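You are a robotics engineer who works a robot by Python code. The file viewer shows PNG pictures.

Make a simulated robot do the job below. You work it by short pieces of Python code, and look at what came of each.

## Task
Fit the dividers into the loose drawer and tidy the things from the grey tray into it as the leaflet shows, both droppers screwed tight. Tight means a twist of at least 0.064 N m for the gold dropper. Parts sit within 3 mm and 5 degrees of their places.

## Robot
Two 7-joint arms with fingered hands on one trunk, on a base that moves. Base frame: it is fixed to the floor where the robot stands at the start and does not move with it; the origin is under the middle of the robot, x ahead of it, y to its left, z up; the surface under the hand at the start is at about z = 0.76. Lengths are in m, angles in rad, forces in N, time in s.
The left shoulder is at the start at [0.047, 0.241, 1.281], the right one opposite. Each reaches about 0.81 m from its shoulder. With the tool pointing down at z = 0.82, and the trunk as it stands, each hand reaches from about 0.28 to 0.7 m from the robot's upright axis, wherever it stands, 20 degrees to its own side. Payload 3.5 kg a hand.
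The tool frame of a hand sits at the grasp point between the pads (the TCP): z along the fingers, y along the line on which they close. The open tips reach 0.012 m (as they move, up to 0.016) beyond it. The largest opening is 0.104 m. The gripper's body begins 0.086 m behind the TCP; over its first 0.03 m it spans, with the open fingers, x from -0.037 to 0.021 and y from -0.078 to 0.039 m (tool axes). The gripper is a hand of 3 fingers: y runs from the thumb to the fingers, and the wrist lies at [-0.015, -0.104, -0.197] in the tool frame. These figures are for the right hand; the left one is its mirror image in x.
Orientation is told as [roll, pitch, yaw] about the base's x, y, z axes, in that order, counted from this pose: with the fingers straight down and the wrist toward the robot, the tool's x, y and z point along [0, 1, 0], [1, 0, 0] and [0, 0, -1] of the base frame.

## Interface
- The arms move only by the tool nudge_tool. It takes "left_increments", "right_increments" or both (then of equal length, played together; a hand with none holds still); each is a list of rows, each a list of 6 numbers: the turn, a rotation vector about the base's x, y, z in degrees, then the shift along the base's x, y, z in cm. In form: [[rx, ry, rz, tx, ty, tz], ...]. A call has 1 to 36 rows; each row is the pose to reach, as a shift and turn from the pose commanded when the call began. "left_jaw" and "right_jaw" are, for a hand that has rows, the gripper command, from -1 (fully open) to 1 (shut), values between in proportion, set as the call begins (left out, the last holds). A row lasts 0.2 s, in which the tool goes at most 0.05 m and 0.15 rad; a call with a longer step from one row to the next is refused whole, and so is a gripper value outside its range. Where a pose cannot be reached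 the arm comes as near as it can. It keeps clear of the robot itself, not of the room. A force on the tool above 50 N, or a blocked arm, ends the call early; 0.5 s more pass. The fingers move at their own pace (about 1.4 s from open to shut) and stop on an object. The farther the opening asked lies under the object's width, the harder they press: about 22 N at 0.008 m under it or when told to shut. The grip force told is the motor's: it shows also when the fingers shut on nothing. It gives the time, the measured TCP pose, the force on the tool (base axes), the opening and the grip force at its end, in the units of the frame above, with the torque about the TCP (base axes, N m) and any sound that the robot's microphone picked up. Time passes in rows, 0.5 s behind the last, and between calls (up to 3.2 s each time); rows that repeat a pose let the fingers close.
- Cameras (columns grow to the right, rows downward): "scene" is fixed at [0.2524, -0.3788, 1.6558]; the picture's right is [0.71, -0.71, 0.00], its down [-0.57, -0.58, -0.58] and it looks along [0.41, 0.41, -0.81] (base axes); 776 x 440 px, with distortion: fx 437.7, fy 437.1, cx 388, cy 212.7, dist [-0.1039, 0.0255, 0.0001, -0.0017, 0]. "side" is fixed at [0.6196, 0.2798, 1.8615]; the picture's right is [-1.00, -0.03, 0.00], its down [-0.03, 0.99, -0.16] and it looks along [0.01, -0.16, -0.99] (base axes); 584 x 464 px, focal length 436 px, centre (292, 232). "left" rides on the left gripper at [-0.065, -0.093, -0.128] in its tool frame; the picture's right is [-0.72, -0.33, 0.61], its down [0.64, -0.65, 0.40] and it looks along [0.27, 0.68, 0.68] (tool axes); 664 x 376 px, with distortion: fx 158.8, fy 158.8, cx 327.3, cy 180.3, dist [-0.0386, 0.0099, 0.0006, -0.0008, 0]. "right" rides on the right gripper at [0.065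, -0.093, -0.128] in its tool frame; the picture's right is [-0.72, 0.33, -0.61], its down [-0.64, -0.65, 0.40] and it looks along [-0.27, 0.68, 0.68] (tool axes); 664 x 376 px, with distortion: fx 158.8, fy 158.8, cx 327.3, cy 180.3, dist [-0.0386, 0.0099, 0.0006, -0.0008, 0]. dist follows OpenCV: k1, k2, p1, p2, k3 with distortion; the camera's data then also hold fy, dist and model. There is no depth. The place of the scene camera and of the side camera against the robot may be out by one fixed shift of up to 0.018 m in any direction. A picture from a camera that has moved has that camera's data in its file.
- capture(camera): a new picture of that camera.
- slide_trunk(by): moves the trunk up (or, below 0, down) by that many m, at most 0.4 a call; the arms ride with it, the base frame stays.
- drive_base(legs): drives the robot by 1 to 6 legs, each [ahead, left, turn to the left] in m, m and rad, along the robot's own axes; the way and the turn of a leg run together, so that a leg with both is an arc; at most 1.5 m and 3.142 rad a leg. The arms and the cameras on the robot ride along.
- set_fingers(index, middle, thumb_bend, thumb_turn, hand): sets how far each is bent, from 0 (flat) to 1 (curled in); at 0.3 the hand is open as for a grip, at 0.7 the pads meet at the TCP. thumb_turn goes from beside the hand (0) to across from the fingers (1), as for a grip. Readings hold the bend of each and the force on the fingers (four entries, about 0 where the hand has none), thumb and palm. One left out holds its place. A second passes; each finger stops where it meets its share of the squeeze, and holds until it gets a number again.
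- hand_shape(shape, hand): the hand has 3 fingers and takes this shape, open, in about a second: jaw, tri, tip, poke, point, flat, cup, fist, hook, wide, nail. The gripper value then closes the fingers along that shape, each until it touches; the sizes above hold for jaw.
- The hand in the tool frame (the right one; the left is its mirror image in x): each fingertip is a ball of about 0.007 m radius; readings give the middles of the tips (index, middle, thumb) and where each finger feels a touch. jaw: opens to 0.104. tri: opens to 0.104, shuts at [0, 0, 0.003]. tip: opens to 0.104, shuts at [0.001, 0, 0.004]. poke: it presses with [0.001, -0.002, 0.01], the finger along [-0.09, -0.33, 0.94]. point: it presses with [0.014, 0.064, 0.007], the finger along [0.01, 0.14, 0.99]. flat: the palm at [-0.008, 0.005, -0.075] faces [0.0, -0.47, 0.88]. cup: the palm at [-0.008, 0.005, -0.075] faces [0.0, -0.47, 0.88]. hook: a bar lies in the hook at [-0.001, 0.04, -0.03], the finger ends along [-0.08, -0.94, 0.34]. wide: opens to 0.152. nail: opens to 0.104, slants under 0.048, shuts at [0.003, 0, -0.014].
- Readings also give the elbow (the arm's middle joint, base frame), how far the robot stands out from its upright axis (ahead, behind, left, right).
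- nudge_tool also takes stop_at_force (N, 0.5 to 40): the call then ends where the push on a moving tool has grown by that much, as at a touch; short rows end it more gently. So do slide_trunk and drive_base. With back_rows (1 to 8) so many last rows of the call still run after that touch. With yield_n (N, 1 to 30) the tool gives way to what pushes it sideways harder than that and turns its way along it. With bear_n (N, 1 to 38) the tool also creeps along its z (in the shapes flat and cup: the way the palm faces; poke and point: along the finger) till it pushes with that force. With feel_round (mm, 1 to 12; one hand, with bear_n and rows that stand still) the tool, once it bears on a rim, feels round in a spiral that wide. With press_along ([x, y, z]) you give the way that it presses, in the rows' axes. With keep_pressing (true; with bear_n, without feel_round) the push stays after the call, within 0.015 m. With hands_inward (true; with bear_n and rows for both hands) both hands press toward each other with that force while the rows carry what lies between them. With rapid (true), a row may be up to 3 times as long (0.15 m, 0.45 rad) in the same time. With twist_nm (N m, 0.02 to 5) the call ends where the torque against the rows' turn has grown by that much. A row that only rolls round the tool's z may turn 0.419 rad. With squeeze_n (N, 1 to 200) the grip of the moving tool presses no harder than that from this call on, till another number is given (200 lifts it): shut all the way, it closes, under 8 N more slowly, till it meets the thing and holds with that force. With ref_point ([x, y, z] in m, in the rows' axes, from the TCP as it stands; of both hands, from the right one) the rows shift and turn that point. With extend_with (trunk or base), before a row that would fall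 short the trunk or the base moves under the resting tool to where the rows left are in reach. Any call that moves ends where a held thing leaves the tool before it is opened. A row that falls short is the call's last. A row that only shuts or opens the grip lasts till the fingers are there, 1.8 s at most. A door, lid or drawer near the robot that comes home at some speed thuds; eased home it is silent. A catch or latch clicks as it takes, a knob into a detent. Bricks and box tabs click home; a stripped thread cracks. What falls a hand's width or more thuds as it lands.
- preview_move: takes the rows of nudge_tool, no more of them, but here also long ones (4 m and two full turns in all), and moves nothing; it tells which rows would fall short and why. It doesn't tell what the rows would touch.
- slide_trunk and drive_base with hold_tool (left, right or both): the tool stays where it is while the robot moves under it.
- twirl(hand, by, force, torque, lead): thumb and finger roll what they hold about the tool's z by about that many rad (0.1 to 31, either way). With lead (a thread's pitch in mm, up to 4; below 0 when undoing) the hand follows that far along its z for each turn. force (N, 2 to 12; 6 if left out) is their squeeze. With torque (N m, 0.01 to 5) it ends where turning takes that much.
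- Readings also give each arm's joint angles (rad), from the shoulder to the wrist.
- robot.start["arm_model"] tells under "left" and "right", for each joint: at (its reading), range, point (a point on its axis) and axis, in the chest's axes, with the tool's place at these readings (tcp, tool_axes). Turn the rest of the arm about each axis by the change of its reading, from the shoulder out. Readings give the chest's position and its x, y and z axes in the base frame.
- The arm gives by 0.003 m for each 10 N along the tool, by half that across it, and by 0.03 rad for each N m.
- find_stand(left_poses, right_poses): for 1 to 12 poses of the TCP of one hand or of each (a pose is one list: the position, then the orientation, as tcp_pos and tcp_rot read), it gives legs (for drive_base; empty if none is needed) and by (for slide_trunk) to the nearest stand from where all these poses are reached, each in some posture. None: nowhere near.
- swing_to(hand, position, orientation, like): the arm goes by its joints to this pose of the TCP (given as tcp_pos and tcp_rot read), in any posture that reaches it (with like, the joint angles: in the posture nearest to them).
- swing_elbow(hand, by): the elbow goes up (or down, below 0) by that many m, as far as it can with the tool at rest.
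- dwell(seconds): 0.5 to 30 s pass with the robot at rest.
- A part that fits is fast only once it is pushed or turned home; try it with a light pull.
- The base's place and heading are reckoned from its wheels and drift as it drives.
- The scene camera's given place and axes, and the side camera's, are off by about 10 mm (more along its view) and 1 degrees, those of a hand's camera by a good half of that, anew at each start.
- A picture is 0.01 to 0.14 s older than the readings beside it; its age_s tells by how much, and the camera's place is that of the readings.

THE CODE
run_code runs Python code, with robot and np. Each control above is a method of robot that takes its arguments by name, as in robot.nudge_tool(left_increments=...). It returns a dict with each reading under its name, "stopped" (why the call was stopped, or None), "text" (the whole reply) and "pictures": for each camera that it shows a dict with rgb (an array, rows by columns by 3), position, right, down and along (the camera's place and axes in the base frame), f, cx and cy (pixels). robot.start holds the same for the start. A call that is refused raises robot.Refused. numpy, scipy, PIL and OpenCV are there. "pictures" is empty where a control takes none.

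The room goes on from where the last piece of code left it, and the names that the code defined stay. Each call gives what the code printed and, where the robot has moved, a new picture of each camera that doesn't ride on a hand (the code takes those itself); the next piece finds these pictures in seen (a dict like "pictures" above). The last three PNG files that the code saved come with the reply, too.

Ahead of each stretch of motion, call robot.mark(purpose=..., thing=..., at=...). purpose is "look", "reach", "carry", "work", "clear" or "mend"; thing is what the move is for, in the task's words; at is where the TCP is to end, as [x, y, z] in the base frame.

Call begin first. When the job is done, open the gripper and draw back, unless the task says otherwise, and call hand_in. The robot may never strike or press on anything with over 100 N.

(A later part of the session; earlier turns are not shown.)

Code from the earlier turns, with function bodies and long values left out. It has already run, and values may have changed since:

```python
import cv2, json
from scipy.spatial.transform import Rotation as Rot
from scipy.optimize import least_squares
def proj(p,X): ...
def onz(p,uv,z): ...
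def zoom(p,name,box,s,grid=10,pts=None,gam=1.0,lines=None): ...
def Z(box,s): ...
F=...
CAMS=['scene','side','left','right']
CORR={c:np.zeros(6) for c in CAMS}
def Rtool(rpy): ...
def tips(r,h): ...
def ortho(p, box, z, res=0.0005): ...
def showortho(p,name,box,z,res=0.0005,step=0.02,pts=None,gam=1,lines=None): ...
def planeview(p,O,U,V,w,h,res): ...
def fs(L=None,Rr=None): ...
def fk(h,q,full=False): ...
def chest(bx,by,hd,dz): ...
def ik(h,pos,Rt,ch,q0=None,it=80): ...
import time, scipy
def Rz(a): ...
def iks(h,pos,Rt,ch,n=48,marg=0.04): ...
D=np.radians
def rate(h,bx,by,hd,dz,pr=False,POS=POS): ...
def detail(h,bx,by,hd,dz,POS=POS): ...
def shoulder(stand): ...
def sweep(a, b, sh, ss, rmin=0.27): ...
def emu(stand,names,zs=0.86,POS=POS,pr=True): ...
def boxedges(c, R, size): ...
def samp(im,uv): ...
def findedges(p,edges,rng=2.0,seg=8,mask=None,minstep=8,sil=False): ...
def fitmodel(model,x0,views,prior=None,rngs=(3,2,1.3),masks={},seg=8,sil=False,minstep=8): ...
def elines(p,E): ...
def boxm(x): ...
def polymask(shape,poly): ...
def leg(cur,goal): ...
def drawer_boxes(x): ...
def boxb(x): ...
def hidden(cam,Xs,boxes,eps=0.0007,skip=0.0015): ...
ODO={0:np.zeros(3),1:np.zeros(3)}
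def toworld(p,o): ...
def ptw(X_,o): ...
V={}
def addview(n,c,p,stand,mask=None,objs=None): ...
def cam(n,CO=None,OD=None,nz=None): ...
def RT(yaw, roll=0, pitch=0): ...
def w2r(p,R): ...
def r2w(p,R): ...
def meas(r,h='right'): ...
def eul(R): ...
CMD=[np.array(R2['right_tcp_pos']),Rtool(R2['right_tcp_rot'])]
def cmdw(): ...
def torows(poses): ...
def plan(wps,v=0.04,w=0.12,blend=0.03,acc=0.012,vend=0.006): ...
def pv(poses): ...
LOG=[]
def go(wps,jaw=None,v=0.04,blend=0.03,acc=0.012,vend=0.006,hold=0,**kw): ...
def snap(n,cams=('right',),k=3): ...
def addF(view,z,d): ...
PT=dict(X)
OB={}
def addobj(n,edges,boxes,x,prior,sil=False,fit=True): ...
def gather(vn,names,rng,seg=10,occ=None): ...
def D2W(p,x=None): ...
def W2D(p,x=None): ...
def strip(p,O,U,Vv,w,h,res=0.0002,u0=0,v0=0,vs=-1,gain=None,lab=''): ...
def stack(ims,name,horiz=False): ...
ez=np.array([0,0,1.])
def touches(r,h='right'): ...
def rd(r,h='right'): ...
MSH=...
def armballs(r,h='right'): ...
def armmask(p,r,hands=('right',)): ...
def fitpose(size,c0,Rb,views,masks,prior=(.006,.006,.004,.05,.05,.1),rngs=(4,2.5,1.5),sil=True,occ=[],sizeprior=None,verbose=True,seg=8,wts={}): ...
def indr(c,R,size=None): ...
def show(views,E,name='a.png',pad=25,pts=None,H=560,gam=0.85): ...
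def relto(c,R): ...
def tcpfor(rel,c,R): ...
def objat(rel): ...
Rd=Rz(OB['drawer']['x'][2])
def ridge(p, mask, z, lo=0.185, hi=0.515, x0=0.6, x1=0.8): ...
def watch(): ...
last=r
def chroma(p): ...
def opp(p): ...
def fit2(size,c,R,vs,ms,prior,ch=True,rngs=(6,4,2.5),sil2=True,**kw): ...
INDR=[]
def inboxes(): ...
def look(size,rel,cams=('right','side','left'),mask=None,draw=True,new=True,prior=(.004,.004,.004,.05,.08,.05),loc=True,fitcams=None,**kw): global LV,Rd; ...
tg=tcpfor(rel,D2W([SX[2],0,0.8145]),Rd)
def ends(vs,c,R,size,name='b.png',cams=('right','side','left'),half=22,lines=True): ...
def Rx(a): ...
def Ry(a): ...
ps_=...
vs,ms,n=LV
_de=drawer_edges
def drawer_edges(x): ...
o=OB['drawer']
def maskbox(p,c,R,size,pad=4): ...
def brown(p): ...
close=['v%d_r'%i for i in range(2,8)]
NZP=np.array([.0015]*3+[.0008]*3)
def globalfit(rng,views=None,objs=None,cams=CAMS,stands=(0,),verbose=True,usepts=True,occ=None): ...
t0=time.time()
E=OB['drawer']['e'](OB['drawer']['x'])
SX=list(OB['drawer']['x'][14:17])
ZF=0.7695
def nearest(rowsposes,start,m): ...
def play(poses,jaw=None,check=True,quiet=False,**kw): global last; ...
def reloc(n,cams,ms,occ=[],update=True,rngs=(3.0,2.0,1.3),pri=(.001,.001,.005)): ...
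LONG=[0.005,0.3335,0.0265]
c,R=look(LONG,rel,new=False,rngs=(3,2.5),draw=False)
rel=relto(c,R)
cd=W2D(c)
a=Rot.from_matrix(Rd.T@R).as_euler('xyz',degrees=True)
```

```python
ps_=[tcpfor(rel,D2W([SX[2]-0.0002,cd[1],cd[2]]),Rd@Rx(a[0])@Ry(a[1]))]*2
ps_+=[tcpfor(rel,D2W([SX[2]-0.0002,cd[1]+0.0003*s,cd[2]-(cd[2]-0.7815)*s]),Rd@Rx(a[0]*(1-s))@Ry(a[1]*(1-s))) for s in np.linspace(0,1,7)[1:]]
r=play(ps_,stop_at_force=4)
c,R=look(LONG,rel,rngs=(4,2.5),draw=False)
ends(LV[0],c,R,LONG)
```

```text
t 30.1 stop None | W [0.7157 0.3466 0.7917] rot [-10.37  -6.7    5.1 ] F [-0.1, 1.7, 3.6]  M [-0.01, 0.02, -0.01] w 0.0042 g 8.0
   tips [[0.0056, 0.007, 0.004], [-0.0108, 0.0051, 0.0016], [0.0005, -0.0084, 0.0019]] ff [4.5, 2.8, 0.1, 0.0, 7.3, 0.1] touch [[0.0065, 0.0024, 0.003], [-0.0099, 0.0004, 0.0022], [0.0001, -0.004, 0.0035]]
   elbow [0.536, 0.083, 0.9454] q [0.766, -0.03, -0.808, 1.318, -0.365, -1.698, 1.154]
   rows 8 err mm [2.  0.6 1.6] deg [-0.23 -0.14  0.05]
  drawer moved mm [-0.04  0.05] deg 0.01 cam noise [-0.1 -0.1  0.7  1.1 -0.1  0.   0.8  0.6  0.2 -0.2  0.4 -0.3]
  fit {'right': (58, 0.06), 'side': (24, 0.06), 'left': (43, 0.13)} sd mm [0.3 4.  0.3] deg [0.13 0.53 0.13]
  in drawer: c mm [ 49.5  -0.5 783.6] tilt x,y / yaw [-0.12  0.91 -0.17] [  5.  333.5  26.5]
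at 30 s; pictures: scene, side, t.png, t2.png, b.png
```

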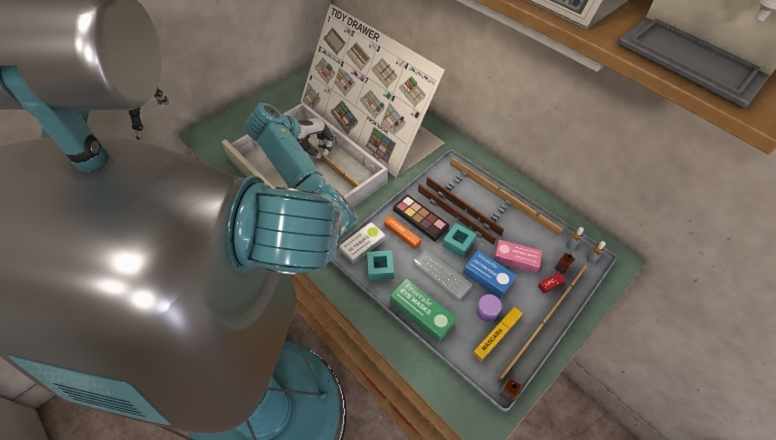

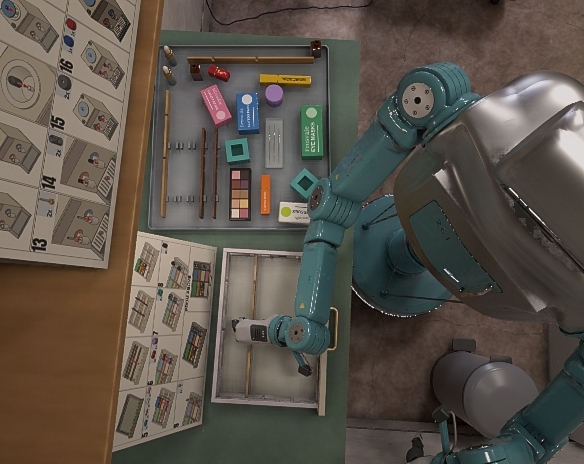

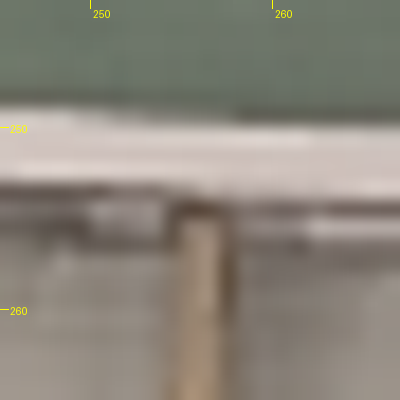

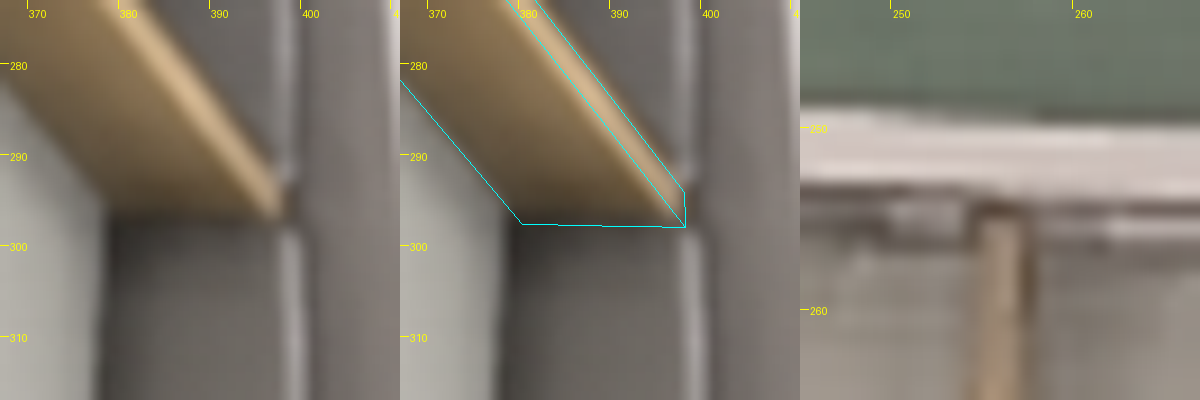

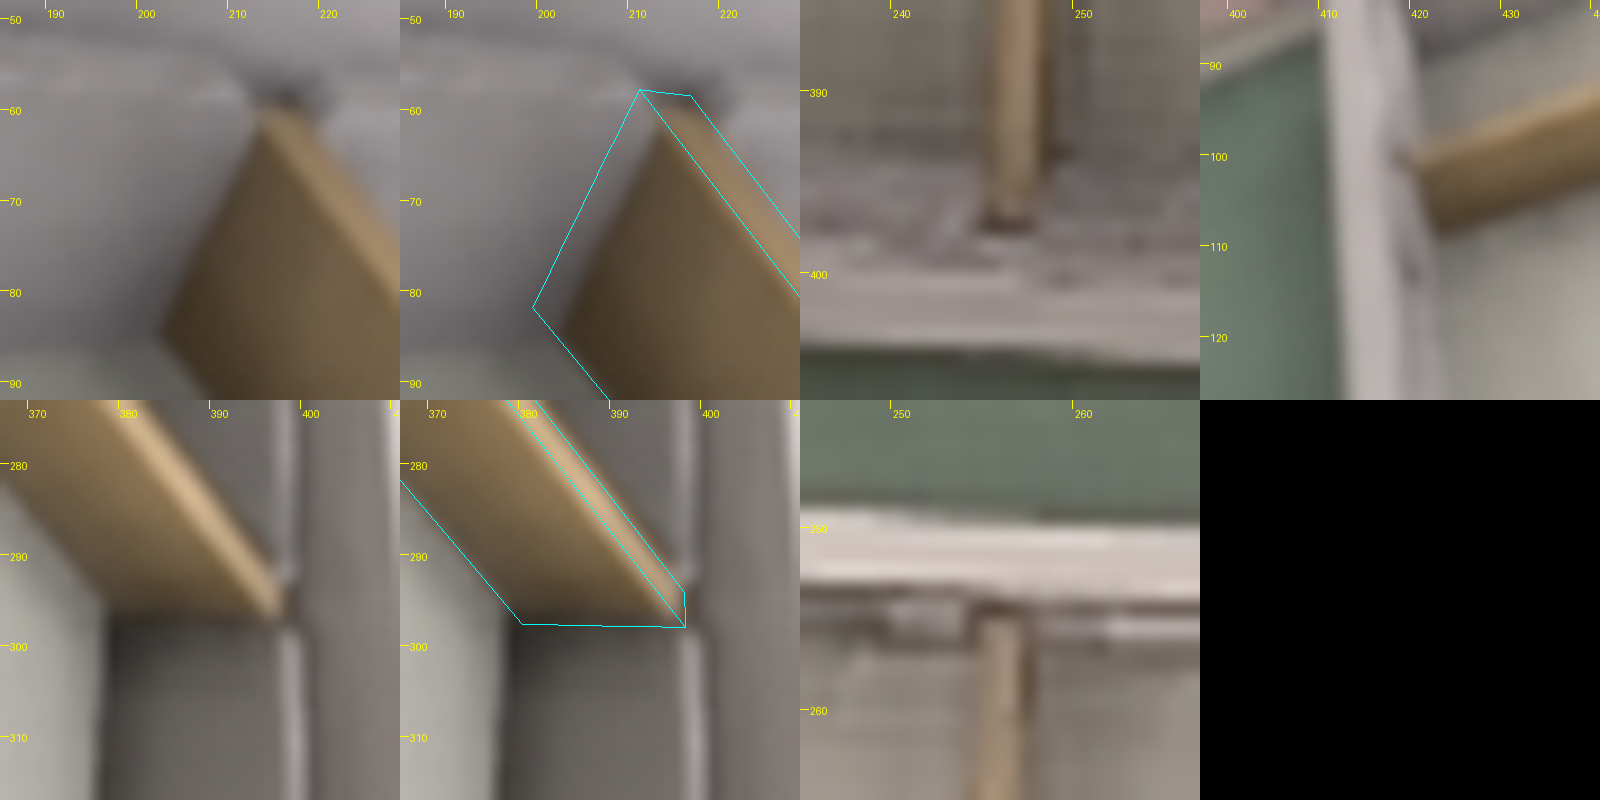

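```python
print('back edge',onz(cam('scene'),[(644,258),(431,111)],0.764))
INDR.append((np.array([SX[2],0,ZF+0.01325]),np.eye(3),LONG))
def up(dz):
    p,Q=cmdw();return (p+[0,0,dz],Q)
def grip_at(c,yaw,z,off=0.002,along=0.0):
    # TCP for a thing whose middle is c: its middle lies 2 mm to the thumb's side
    return (np.r_[np.array(c[:2])+(Rz(D(yaw))@[off,along,0])[:2],z],RT(yaw))
robot.mark(purpose='clear',thing='long divider',at=[0.715,0.346,0.83])
g=grip_at(OB['L1']['x'][:2]+[0.0005,0],1.8,0.788,along=-0.001)
ps_=[cmdw()]+plan([up(0.035),(np.array([0.735,0.25,0.875]),RT(2)),(np.array([0.80,0.03,0.875]),RT(2)),(g[0]+[0,0,0.065],g[1]),g],v=0.045,blend=0.035,acc=0.012,vend=0.005)
robot.mark(purpose='reach',thing='long divider',at=[float(v) for v in g[0]])
r=play(ps_,jaw=0.018)
snap('g2_',('right','side','left'))
p=cam('g2_r');zoom(p,'a.png',(130,70,460,330),3.5,lines=elines(p,boxm(OB['L1']['x'])),grid=20)
zoom(cam('g2_side'),'b.png',(200,235,360,425),5,lines=elines(cam('g2_side'),boxedges(*inboxes()[0])))
```

```text
back edge [[ 1.0542 -0.4249  0.764 ]
 [ 1.0755  0.274   0.764 ]]
t 35.6 stop None | W [ 0.9579 -0.0755  0.7889] rot [-0.63  0.23  1.83] F [0.3, 0.9, -0.7]  M [-0.01, 0.02, 0.0] w 0.0182 g 0.0
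   tips [[0.0055, 0.0161, 0.0045], [-0.0104, 0.0154, 0.0039], [0.0009, -0.0161, 0.0025]] ff [0.1, 0.0, 0.1, 0.1, 0.0, 0.0] touch [None, None, None]
   elbow [0.5877, -0.1741, 0.9743] q [0.4, 0.744, 0.119, 1.306, 0.45, -1.096, 0.363]
   rows 19 err mm [1.4 0.5 0.9] deg [-0.64  0.21  0.03]
at 36 s; pictures: scene, side, a.png, b.png
```

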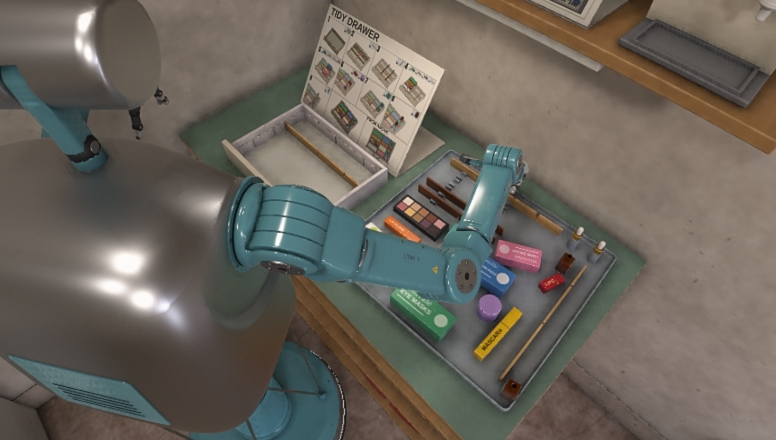

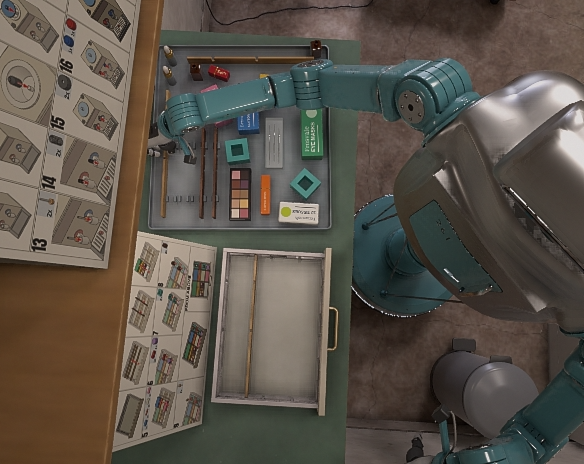

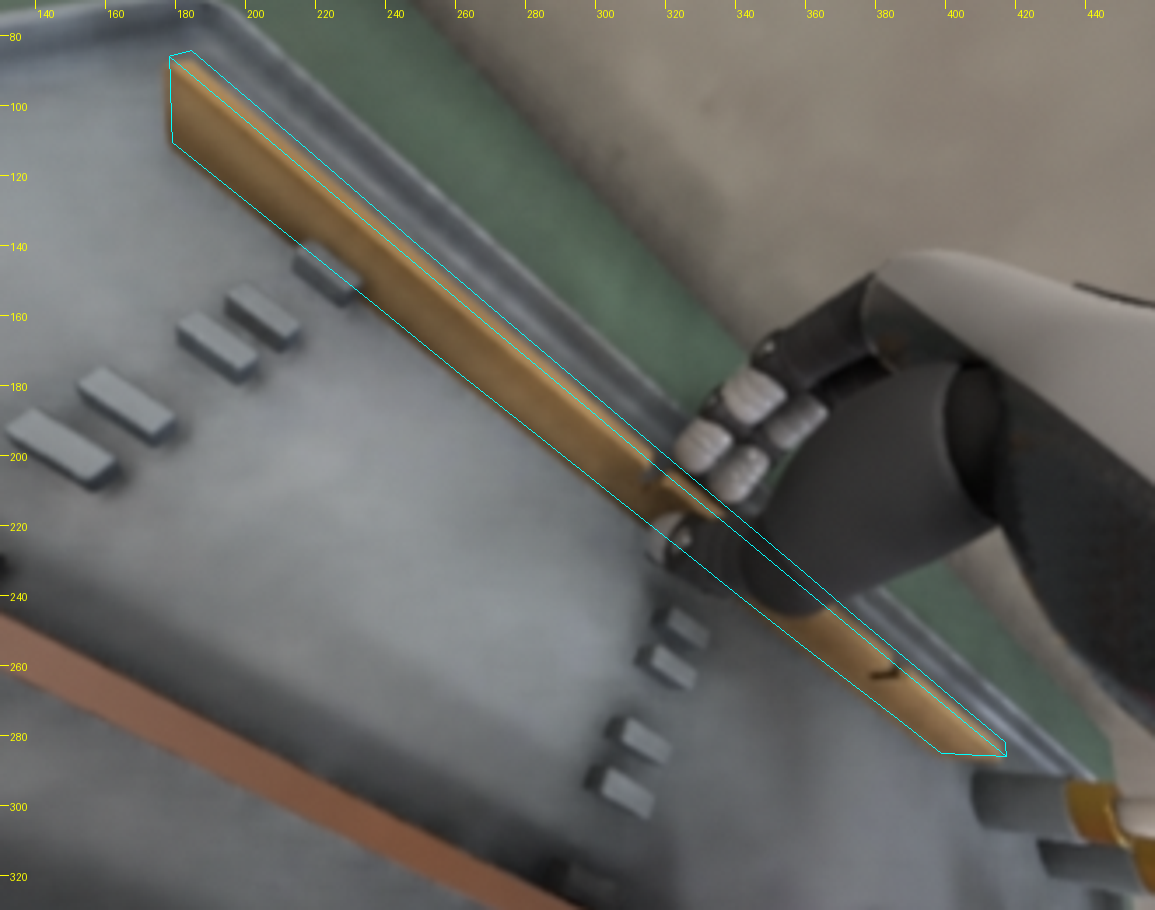

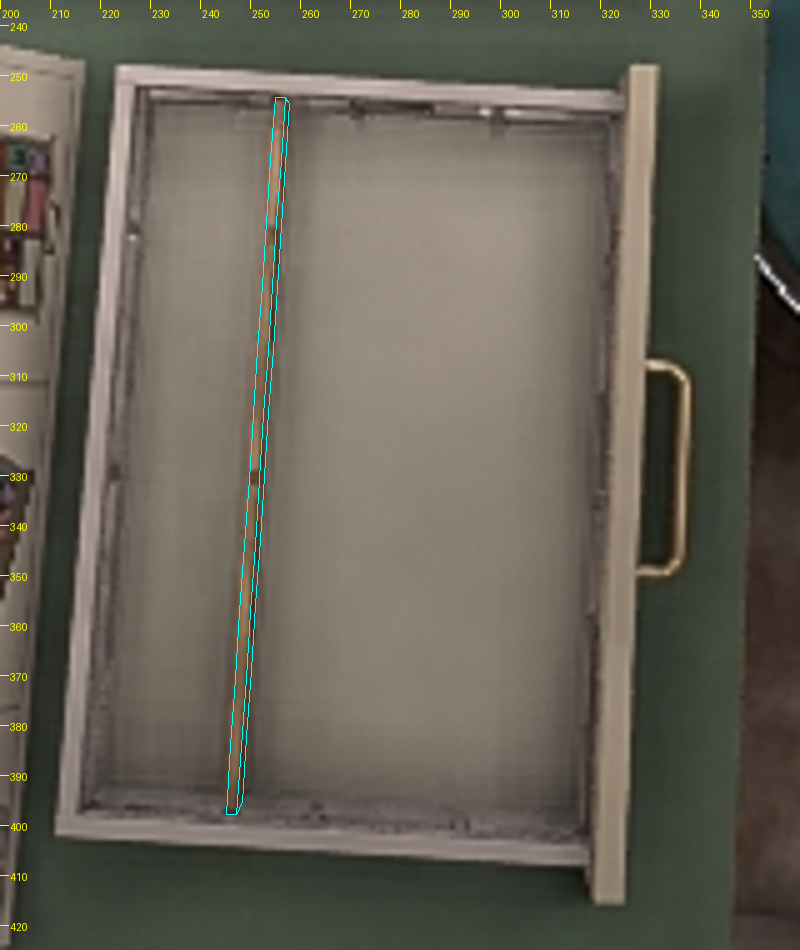

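```python
p,Q=cmdw()
r=play([(p+[-0.0012,0,-0.0005],Q)]*3,jaw=0.0,squeeze_n=8)
assert r['right_grasp_force']>4
rel=relto(np.r_[OB['L1']['x'][:2],0.7803],Rz(D(1.8)))
robot.mark(purpose='carry',thing='long divider',at=[0.677,0.348,0.792])
tg=tcpfor(rel,D2W([SX[1],0,0.838]),Rd)
r=go([up(0.03),(np.array([0.91,-0.076,0.868]),RT(1.8)),(np.array([0.75,-0.01,0.872]),RT(1.0)),(tg[0]+[0.01,-0.06,0.02],tg[1]),tg],v=0.04,blend=0.03,acc=0.008)
print(watch())
c,R=look(LONG,rel,rngs=(8,5,2.5));rel=relto(c,R)
```

```text
t 36.6 stop None | W [ 0.9565 -0.0754  0.7901] rot [-0.63  0.11  1.83] F [1.4, 0.0, -0.2] [0.38, 0.04, 0.61] M [-0.01, 0.03, 0.02] w 0.0023 g 3.7
   tips [[0.0058, 0.0056, 0.004], [-0.0107, 0.0064, 0.0049], [-0.0001, -0.0126, 0.0029]] ff [0.6, 1.0, 0.0, 0.0, 0.5, 0.0] touch [[0.0059, 0.0004, 0.0041], [-0.0155, 0.0046, 0.0136], [-0.0002, -0.0045, 0.0036]]
   elbow [0.5882, -0.1727, 0.9705] q [0.396, 0.742, 0.119, 1.309, 0.447, -1.094, 0.365]
   rows 3 err mm [1.2 0.6 2.6] deg [-0.63  0.09  0.03]
Traceback (most recent call last):
  File "code48", line 4, in <module>
    assert r['right_grasp_force']>4
           ^^^^^^^^^^^^^^^^^^^^^^^^
AssertionError
at 37 s; pictures: scene, side
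```

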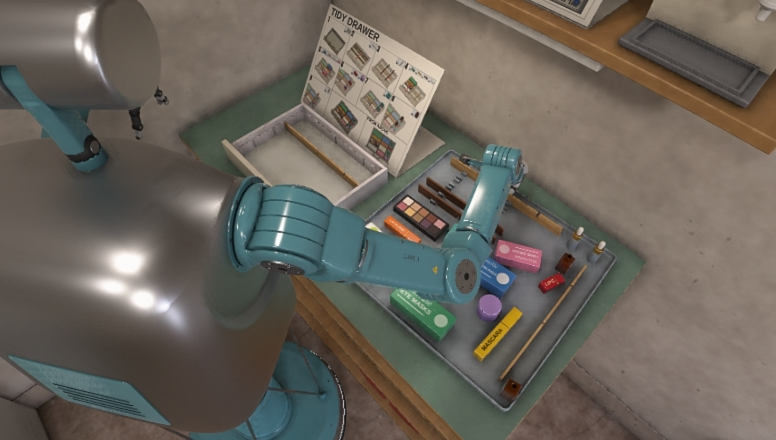

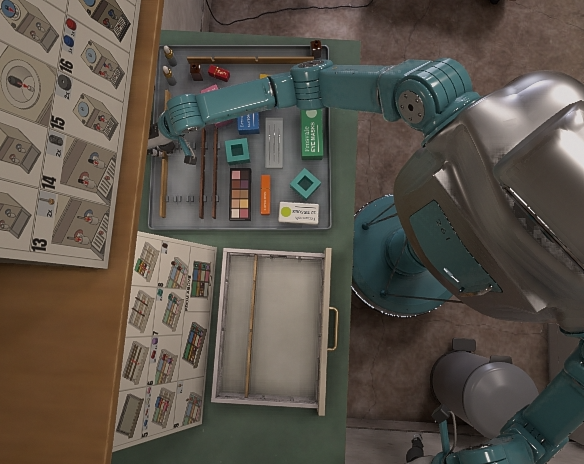

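```python
r=play([cmdw()]*2,jaw=0.0,check=False)
assert r['right_finger forces'][4]>4
rel=relto(np.r_[OB['L1']['x'][:2],0.7803],Rz(D(1.8)))
robot.mark(purpose='carry',thing='long divider',at=[0.677,0.348,0.792])
tg=tcpfor(rel,D2W([SX[1],0,0.838]),Rd)
r=go([up(0.03),(np.array([0.91,-0.076,0.868]),RT(1.8)),(np.array([0.75,-0.01,0.872]),RT(1.0)),(tg[0]+[0.01,-0.06,0.02],tg[1]),tg],v=0.04,blend=0.03,acc=0.008)
print(watch())
c,R=look(LONG,rel,rngs=(8,5,2.5));rel=relto(c,R)
```

```text
t 37.2 stop None | W [ 0.9549 -0.0758  0.7885] rot [-0.69  0.23  1.83] F [0.1, 0.1, 0.3] [0.21, 0.43, 0.13] M [-0.04, -0.01, 0.03] w 0.0013 g 8.3
   tips [[0.0058, 0.0052, 0.0026], [-0.0109, 0.0058, 0.0041], [-0.0002, -0.0099, 0.0033]] ff [3.4, 3.4, 0.0, 0.0, 7.2, 0.0] touch [[0.0065, 0.0013, 0.0032], [-0.0118, 0.0009, 0.0043], [0.0, -0.0037, 0.0022]]
   elbow [0.5857, -0.1711, 0.9729] q [0.393, 0.742, 0.122, 1.312, 0.449, -1.096, 0.367]
   rows 2 err mm [-0.4  0.2  1. ] deg [-0.69  0.21  0.03]
t 41.7 stop None | W [0.6773 0.348  0.8458] rot [-0.46  0.11 -1.2 ] F [0.6, -0.2, 0.3]  M [0.03, 0.02, 0.0] w 0.0022 g 7.7
   tips [[0.0058, 0.0052, 0.0026], [-0.0115, 0.0061, 0.0034], [-0.0002, -0.0099, 0.0033]] ff [3.9, 2.5, 0.1, 0.0, 6.5, 0.0] touch [[0.0047, 0.0008, 0.0034], [-0.0111, -0.0004, 0.0034], [0.0001, -0.0037, 0.0022]]
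   elbow [0.5385, 0.0758, 0.9407] q [0.749, -0.019, -0.742, 1.593, -0.26, -1.899, 1.222]
   rows 21 err mm [0.5 1.1 0.6] deg [-0.46  0.13  0.23]
(np.float64(-2.767169348870393), np.float64(0.6766951458900357), np.int64(102))
  drawer moved mm [ 0.05 -0.02] deg 0.0 cam noise [ 1.3  0.4  0.7  0.3  1.   0.5  0.8  0.6  0.5 -0.2  0.5 -0.3]
  fit {'right': (60, 0.06), 'side': (24, 0.06), 'left': (20, 0.17)} sd mm [0.2 0.4 0.3] deg [0.13 0.38 0.09]
  in drawer: c mm [ 11.   -0.1 838.4] tilt x,y / yaw [-0.28  3.69 -1.64] [  5.  333.5  26.5]
at 42 s; pictures: scene, side, t.png, a.png
```

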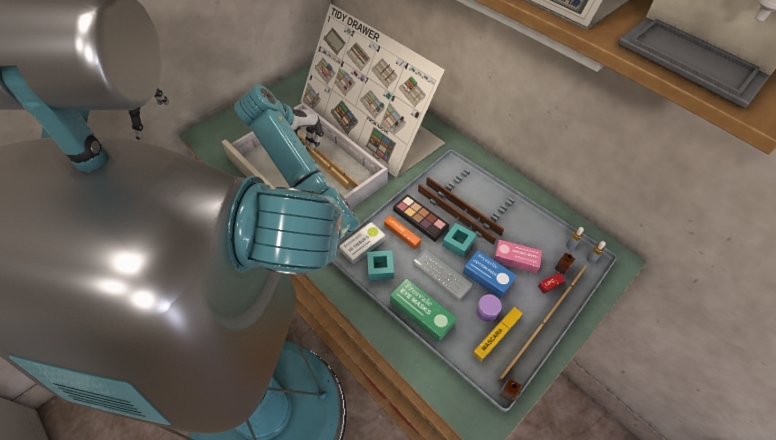

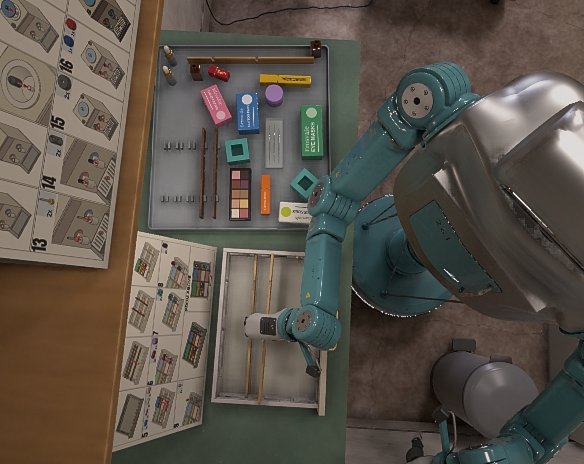

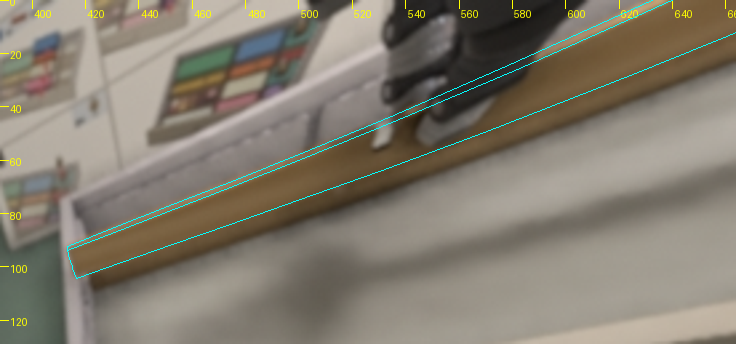

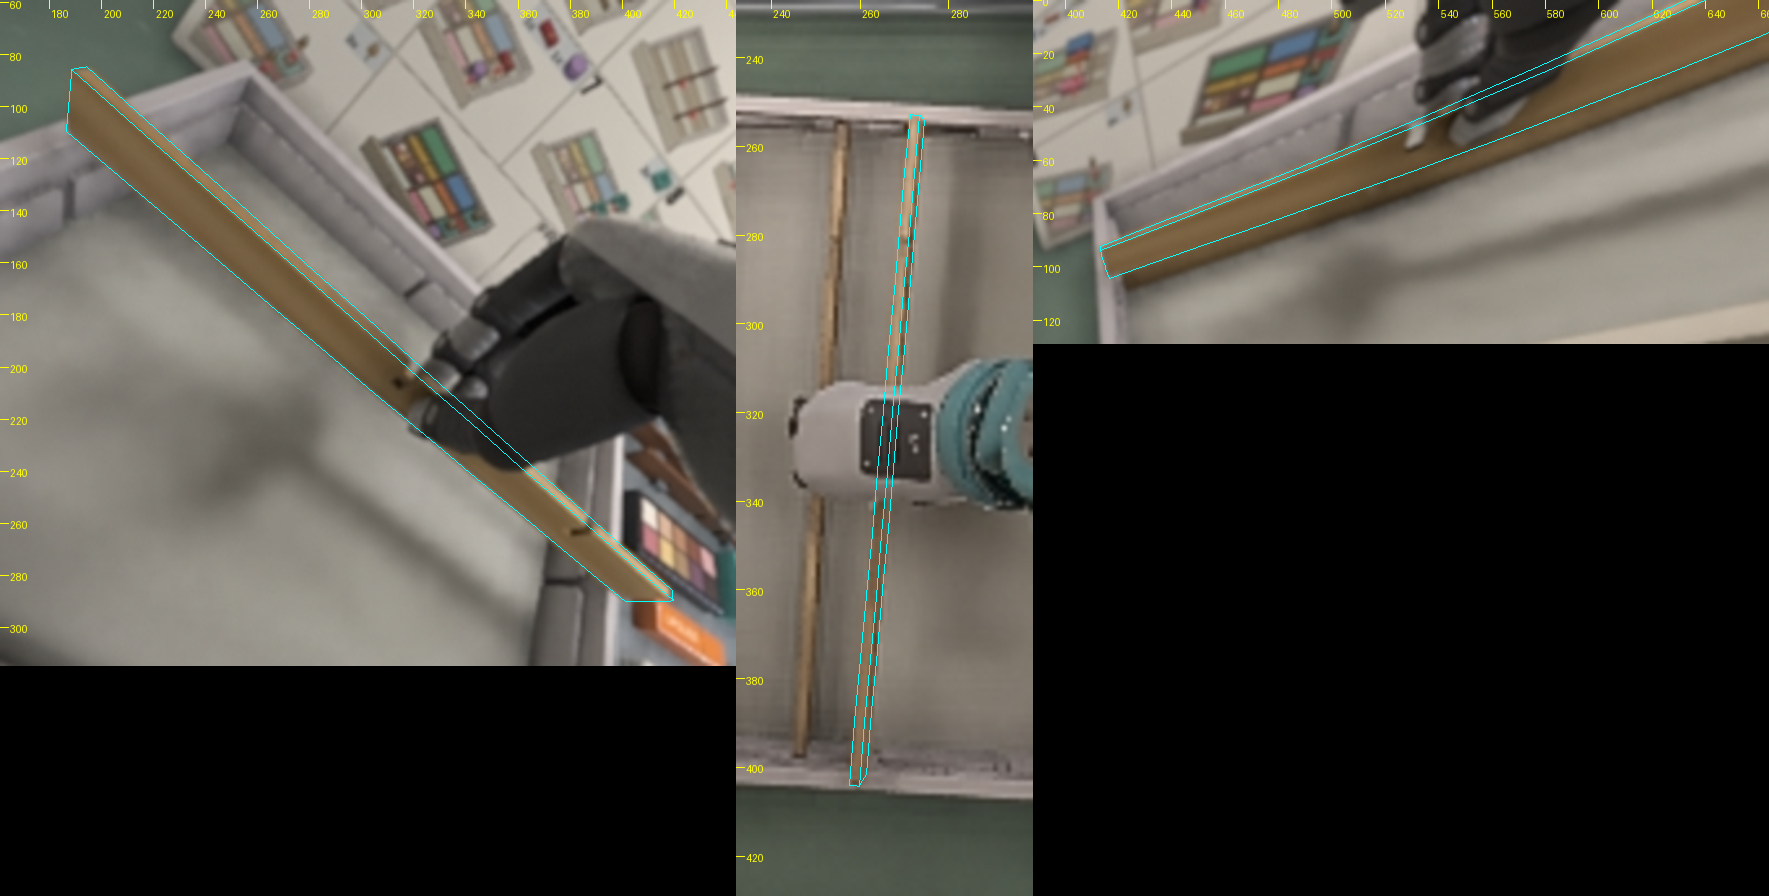

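```python
def interp(keys,ns):
    # keys: (x,y,z,tilt) in the drawer frame; ns: rows between them
    out=[np.array(keys[0],float)]
    for a,b,n in zip(keys[:-1],keys[1:],ns):
        for s in np.linspace(0,1,n+1)[1:]: out.append(np.array(a)*(1-s)+np.array(b)*s)
    return out
def enter_long(sx):
    K=interp([(sx,0.0008,0.8365,1.0),(sx,0.0008,0.8345,1.5),(sx,0.0008,0.8275,1.5),(sx,-0.0013,0.8265,1.5),(sx,-0.0009,0.8215,0.6),(sx,-0.0004,0.816,0)],[1,2,2,2,2])
    return [tcpfor(rel,D2W(k[:3]),Rd@Rx(k[3])) for k in K]
r=play(enter_long(SX[1]))
c,R=look(LONG,rel,rngs=(5,3,2.5),draw=False);rel=relto(c,R)
ends(LV[0],c,R,LONG)
```

```text
t 44.1 stop None | W [0.6763 0.3473 0.8235] rot [-0.34 -3.61  0.17] F [0.5, 0.7, -1.0]  M [-0.01, 0.01, -0.02] w 0.0023 g 8.0
   tips [[0.0058, 0.0052, 0.0026], [-0.0115, 0.0061, 0.0034], [-0.0002, -0.0099, 0.0033]] ff [3.7, 3.2, 0.0, 0.0, 7.0, 0.1] touch [[0.0057, 0.0018, 0.0027], [-0.0102, 0.0012, 0.0031], [-0.0011, -0.004, 0.0028]]
   elbow [0.5324, 0.0672, 0.933] q [0.702, 0.0, -0.794, 1.583, -0.319, -1.82, 1.257]
   rows 10 err mm [0.4 0.7 0.7] deg [-0.52  0.08 -0.06]
  drawer moved mm [-0.05  0.03] deg -0.01 cam noise [ 2.   0.6  0.8  0.6  0.4  0.9  0.4  0.4  0.4 -0.1  0.4 -0.3]
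  fit {'right': (49, 0.15), 'side': (24, 0.58), 'left': (168, 0.11)} sd mm [0.3 0.5 0.3] deg [0.14 0.61 0.12]
  in drawer: c mm [ 11.5  -0.  817.3] tilt x,y / yaw [0.14 7.58 0.45] [  5.  333.5  26.5]
at 44 s; pictures: scene, side, t.png, t2.png, b.png
```

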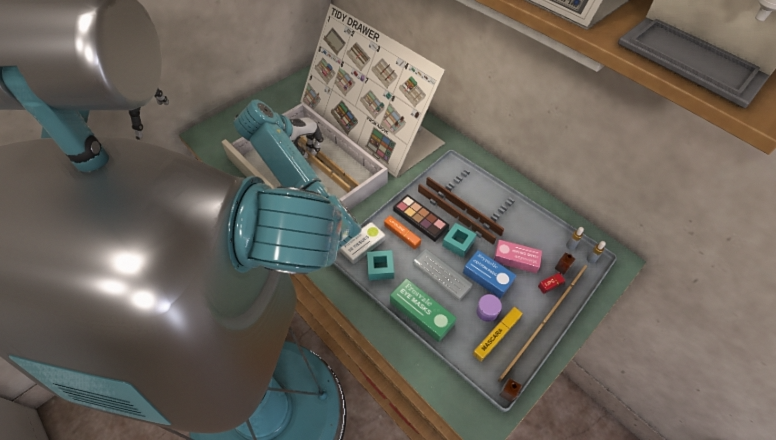

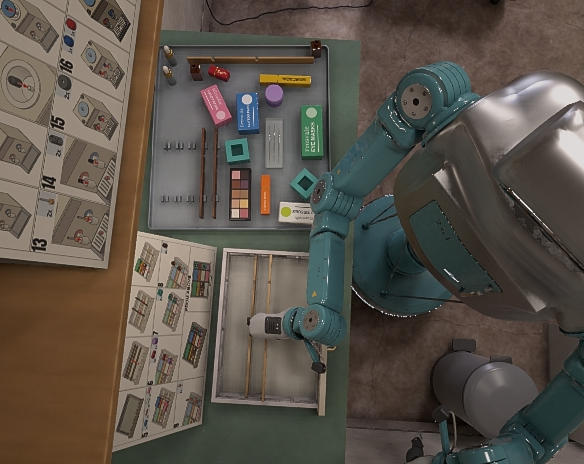

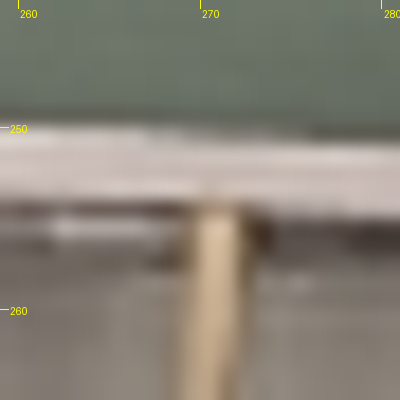

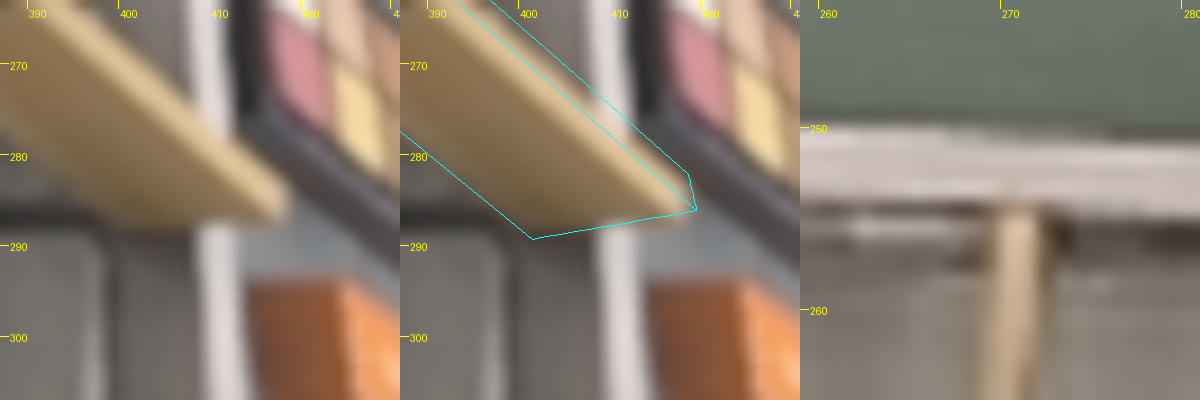

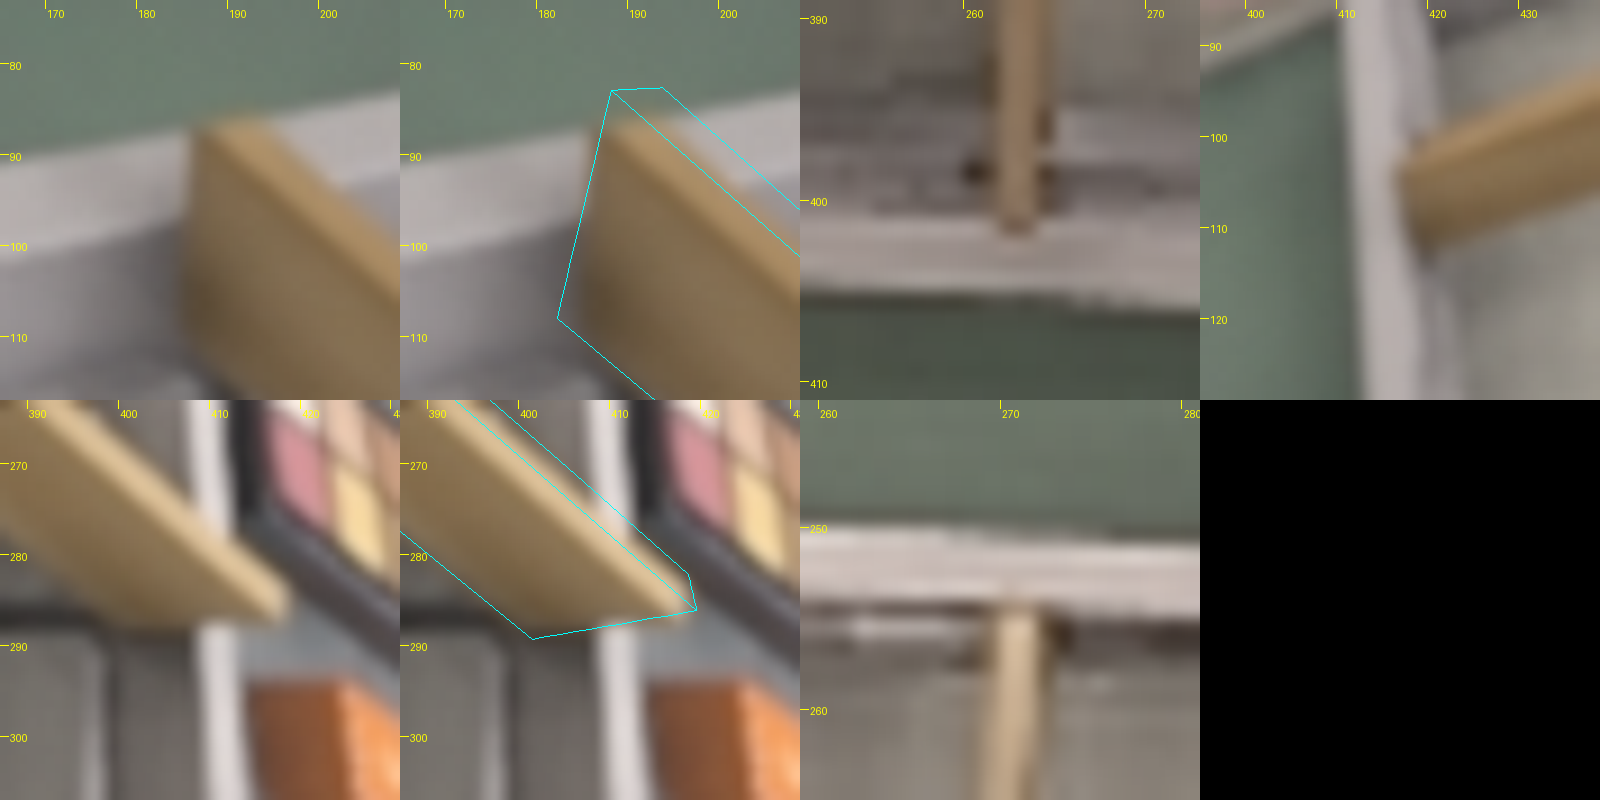

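```python
def refit(size,c,R,avoid=[],prior=(.002,.002,.002,.02,.04,.02),rngs=(2.5,2),cams=None,draw=True,**kw):
    vs,ms,n=LV
    vs={k:p for k,p in vs.items() if cams is None or k in cams}
    m2={k:ms[k]|np.any([maskbox(vs[k],*b,pad=2 if k!='side' else 1) for b in avoid]+[ms[k]],0) for k in vs}
    c,R,sz=fit2(size,c,R,vs,m2,prior,occ=drawer_boxes(OB['drawer']['x'])+inboxes(),rngs=rngs,**kw);indr(c,R,sz)
    if draw: show(vs,boxedges(c,R,sz))
    return c,R
c,R=refit(LONG,D2W([SX[1],-0.0004,0.816]),Rd,avoid=inboxes())
c2,R2_=refit(LONG,c,R,ch=False,sil2=False,rngs=(1.5,),draw=False)
rel=relto(c,R)
ends(LV[0],c,R,LONG)
```

```text
fit {'right': (42, 0.07), 'side': (24, 0.1)} sd mm [0.2 0.4 0.3] deg [0.16 0.53 0.11]
  in drawer: c mm [ 10.8  -0.9 816.6] tilt x,y / yaw [-0.03  0.68  0.41] [  5.  333.5  26.5]
  fit {'right': (86, 0.09), 'side': (24, 0.16), 'left': (225, 0.11)} sd mm [0.2 0.5 0.3] deg [0.14 0.24 0.12]
  in drawer: c mm [ 10.6  -0.9 816.4] tilt x,y / yaw [ 0.08 -0.38  0.4 ] [  5.  333.5  26.5]
at 44 s; pictures: t.png, t2.png, b.png
```

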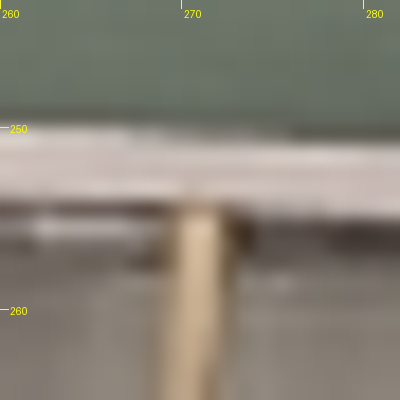

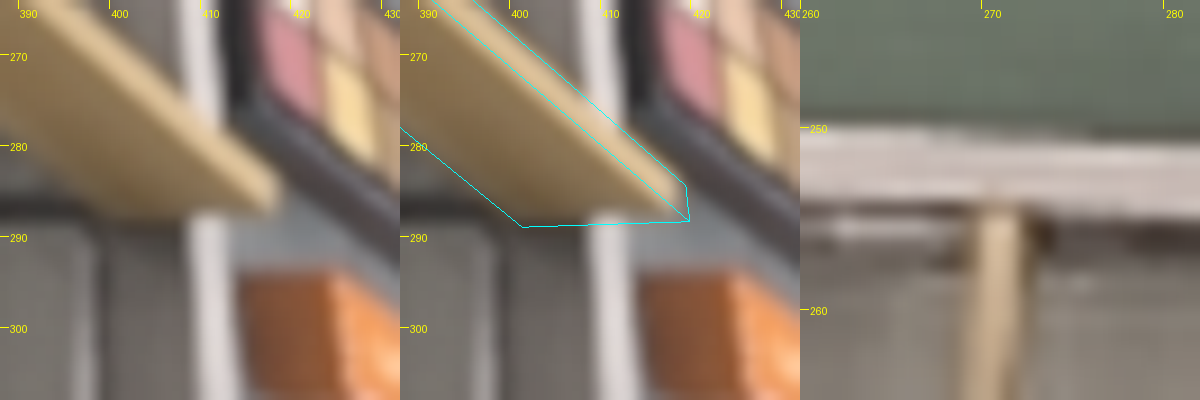

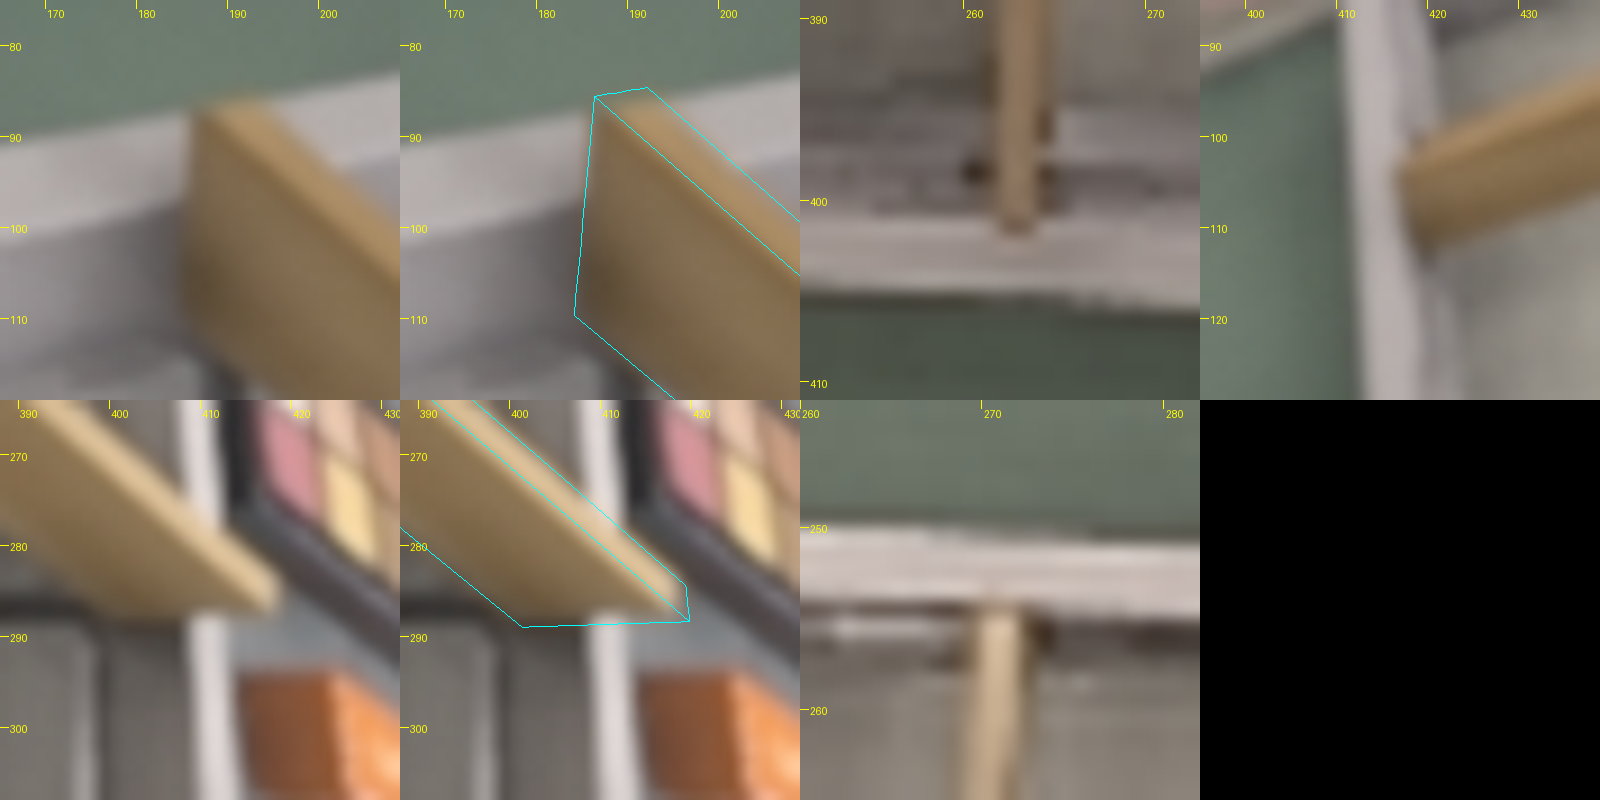

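```python
def seat(c0,Rg,z0,z1=0.7815,f=4):
    zs=[z0-0.001,z0-0.004,z0-0.008,z0-0.013,z0-0.018,z0-0.023,z0-0.028,z1+0.003,z1]
    return play([tcpfor(rel,D2W([c0[0],c0[1],z]),Rg) for z in zs],stop_at_force=f)
r=seat([SX[1],-0.0005],Rd,0.8165)
c,R=look(LONG,rel,rngs=(2,),draw=False,ch=False,sil2=False,prior=(.002,.002,.003,.03,.04,.02))
ends(LV[0],c,R,LONG)
```

```text
t 46.2 stop None | W [0.6772 0.3476 0.7903] rot [-0.17 -4.53 -0.34] F [-0.5, -1.2, 3.3]  M [0.0, 0.02, 0.04] w 0.0022 g 8.0
   tips [[0.0058, 0.0052, 0.0026], [-0.0115, 0.0061, 0.0034], [-0.0002, -0.0099, 0.0033]] ff [4.1, 3.6, 0.0, 0.0, 7.6, 0.0] touch [[0.0057, 0.0013, 0.0038], [-0.0102, 0.0013, 0.0033], [-0.0007, -0.0037, 0.003]]
   elbow [0.5189, 0.0627, 0.9257] q [0.663, -0.002, -0.812, 1.504, -0.353, -1.731, 1.314]
   rows 9 err mm [1.8 0.6 2.6] deg [-0.36 -0.15 -0.16]
  drawer moved mm [-0.01  0.  ] deg -0.02 cam noise [-0.7  0.3  1.4  1.4  0.5 -0.1  0.8  0.6  0.1 -0.1  0.4 -0.3]
  fit {'right': (84, 0.12), 'side': (35, 0.25), 'left': (117, 0.31)} sd mm [0.2 2.  0.3] deg [0.15 0.3  0.13]
  in drawer: c mm [ 10.7  -0.5 783.4] tilt x,y / yaw [ 0.03  0.9  -0.04] [  5.  333.5  26.5]
at 46 s; pictures: scene, side, t.png, t2.png, b.png
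```

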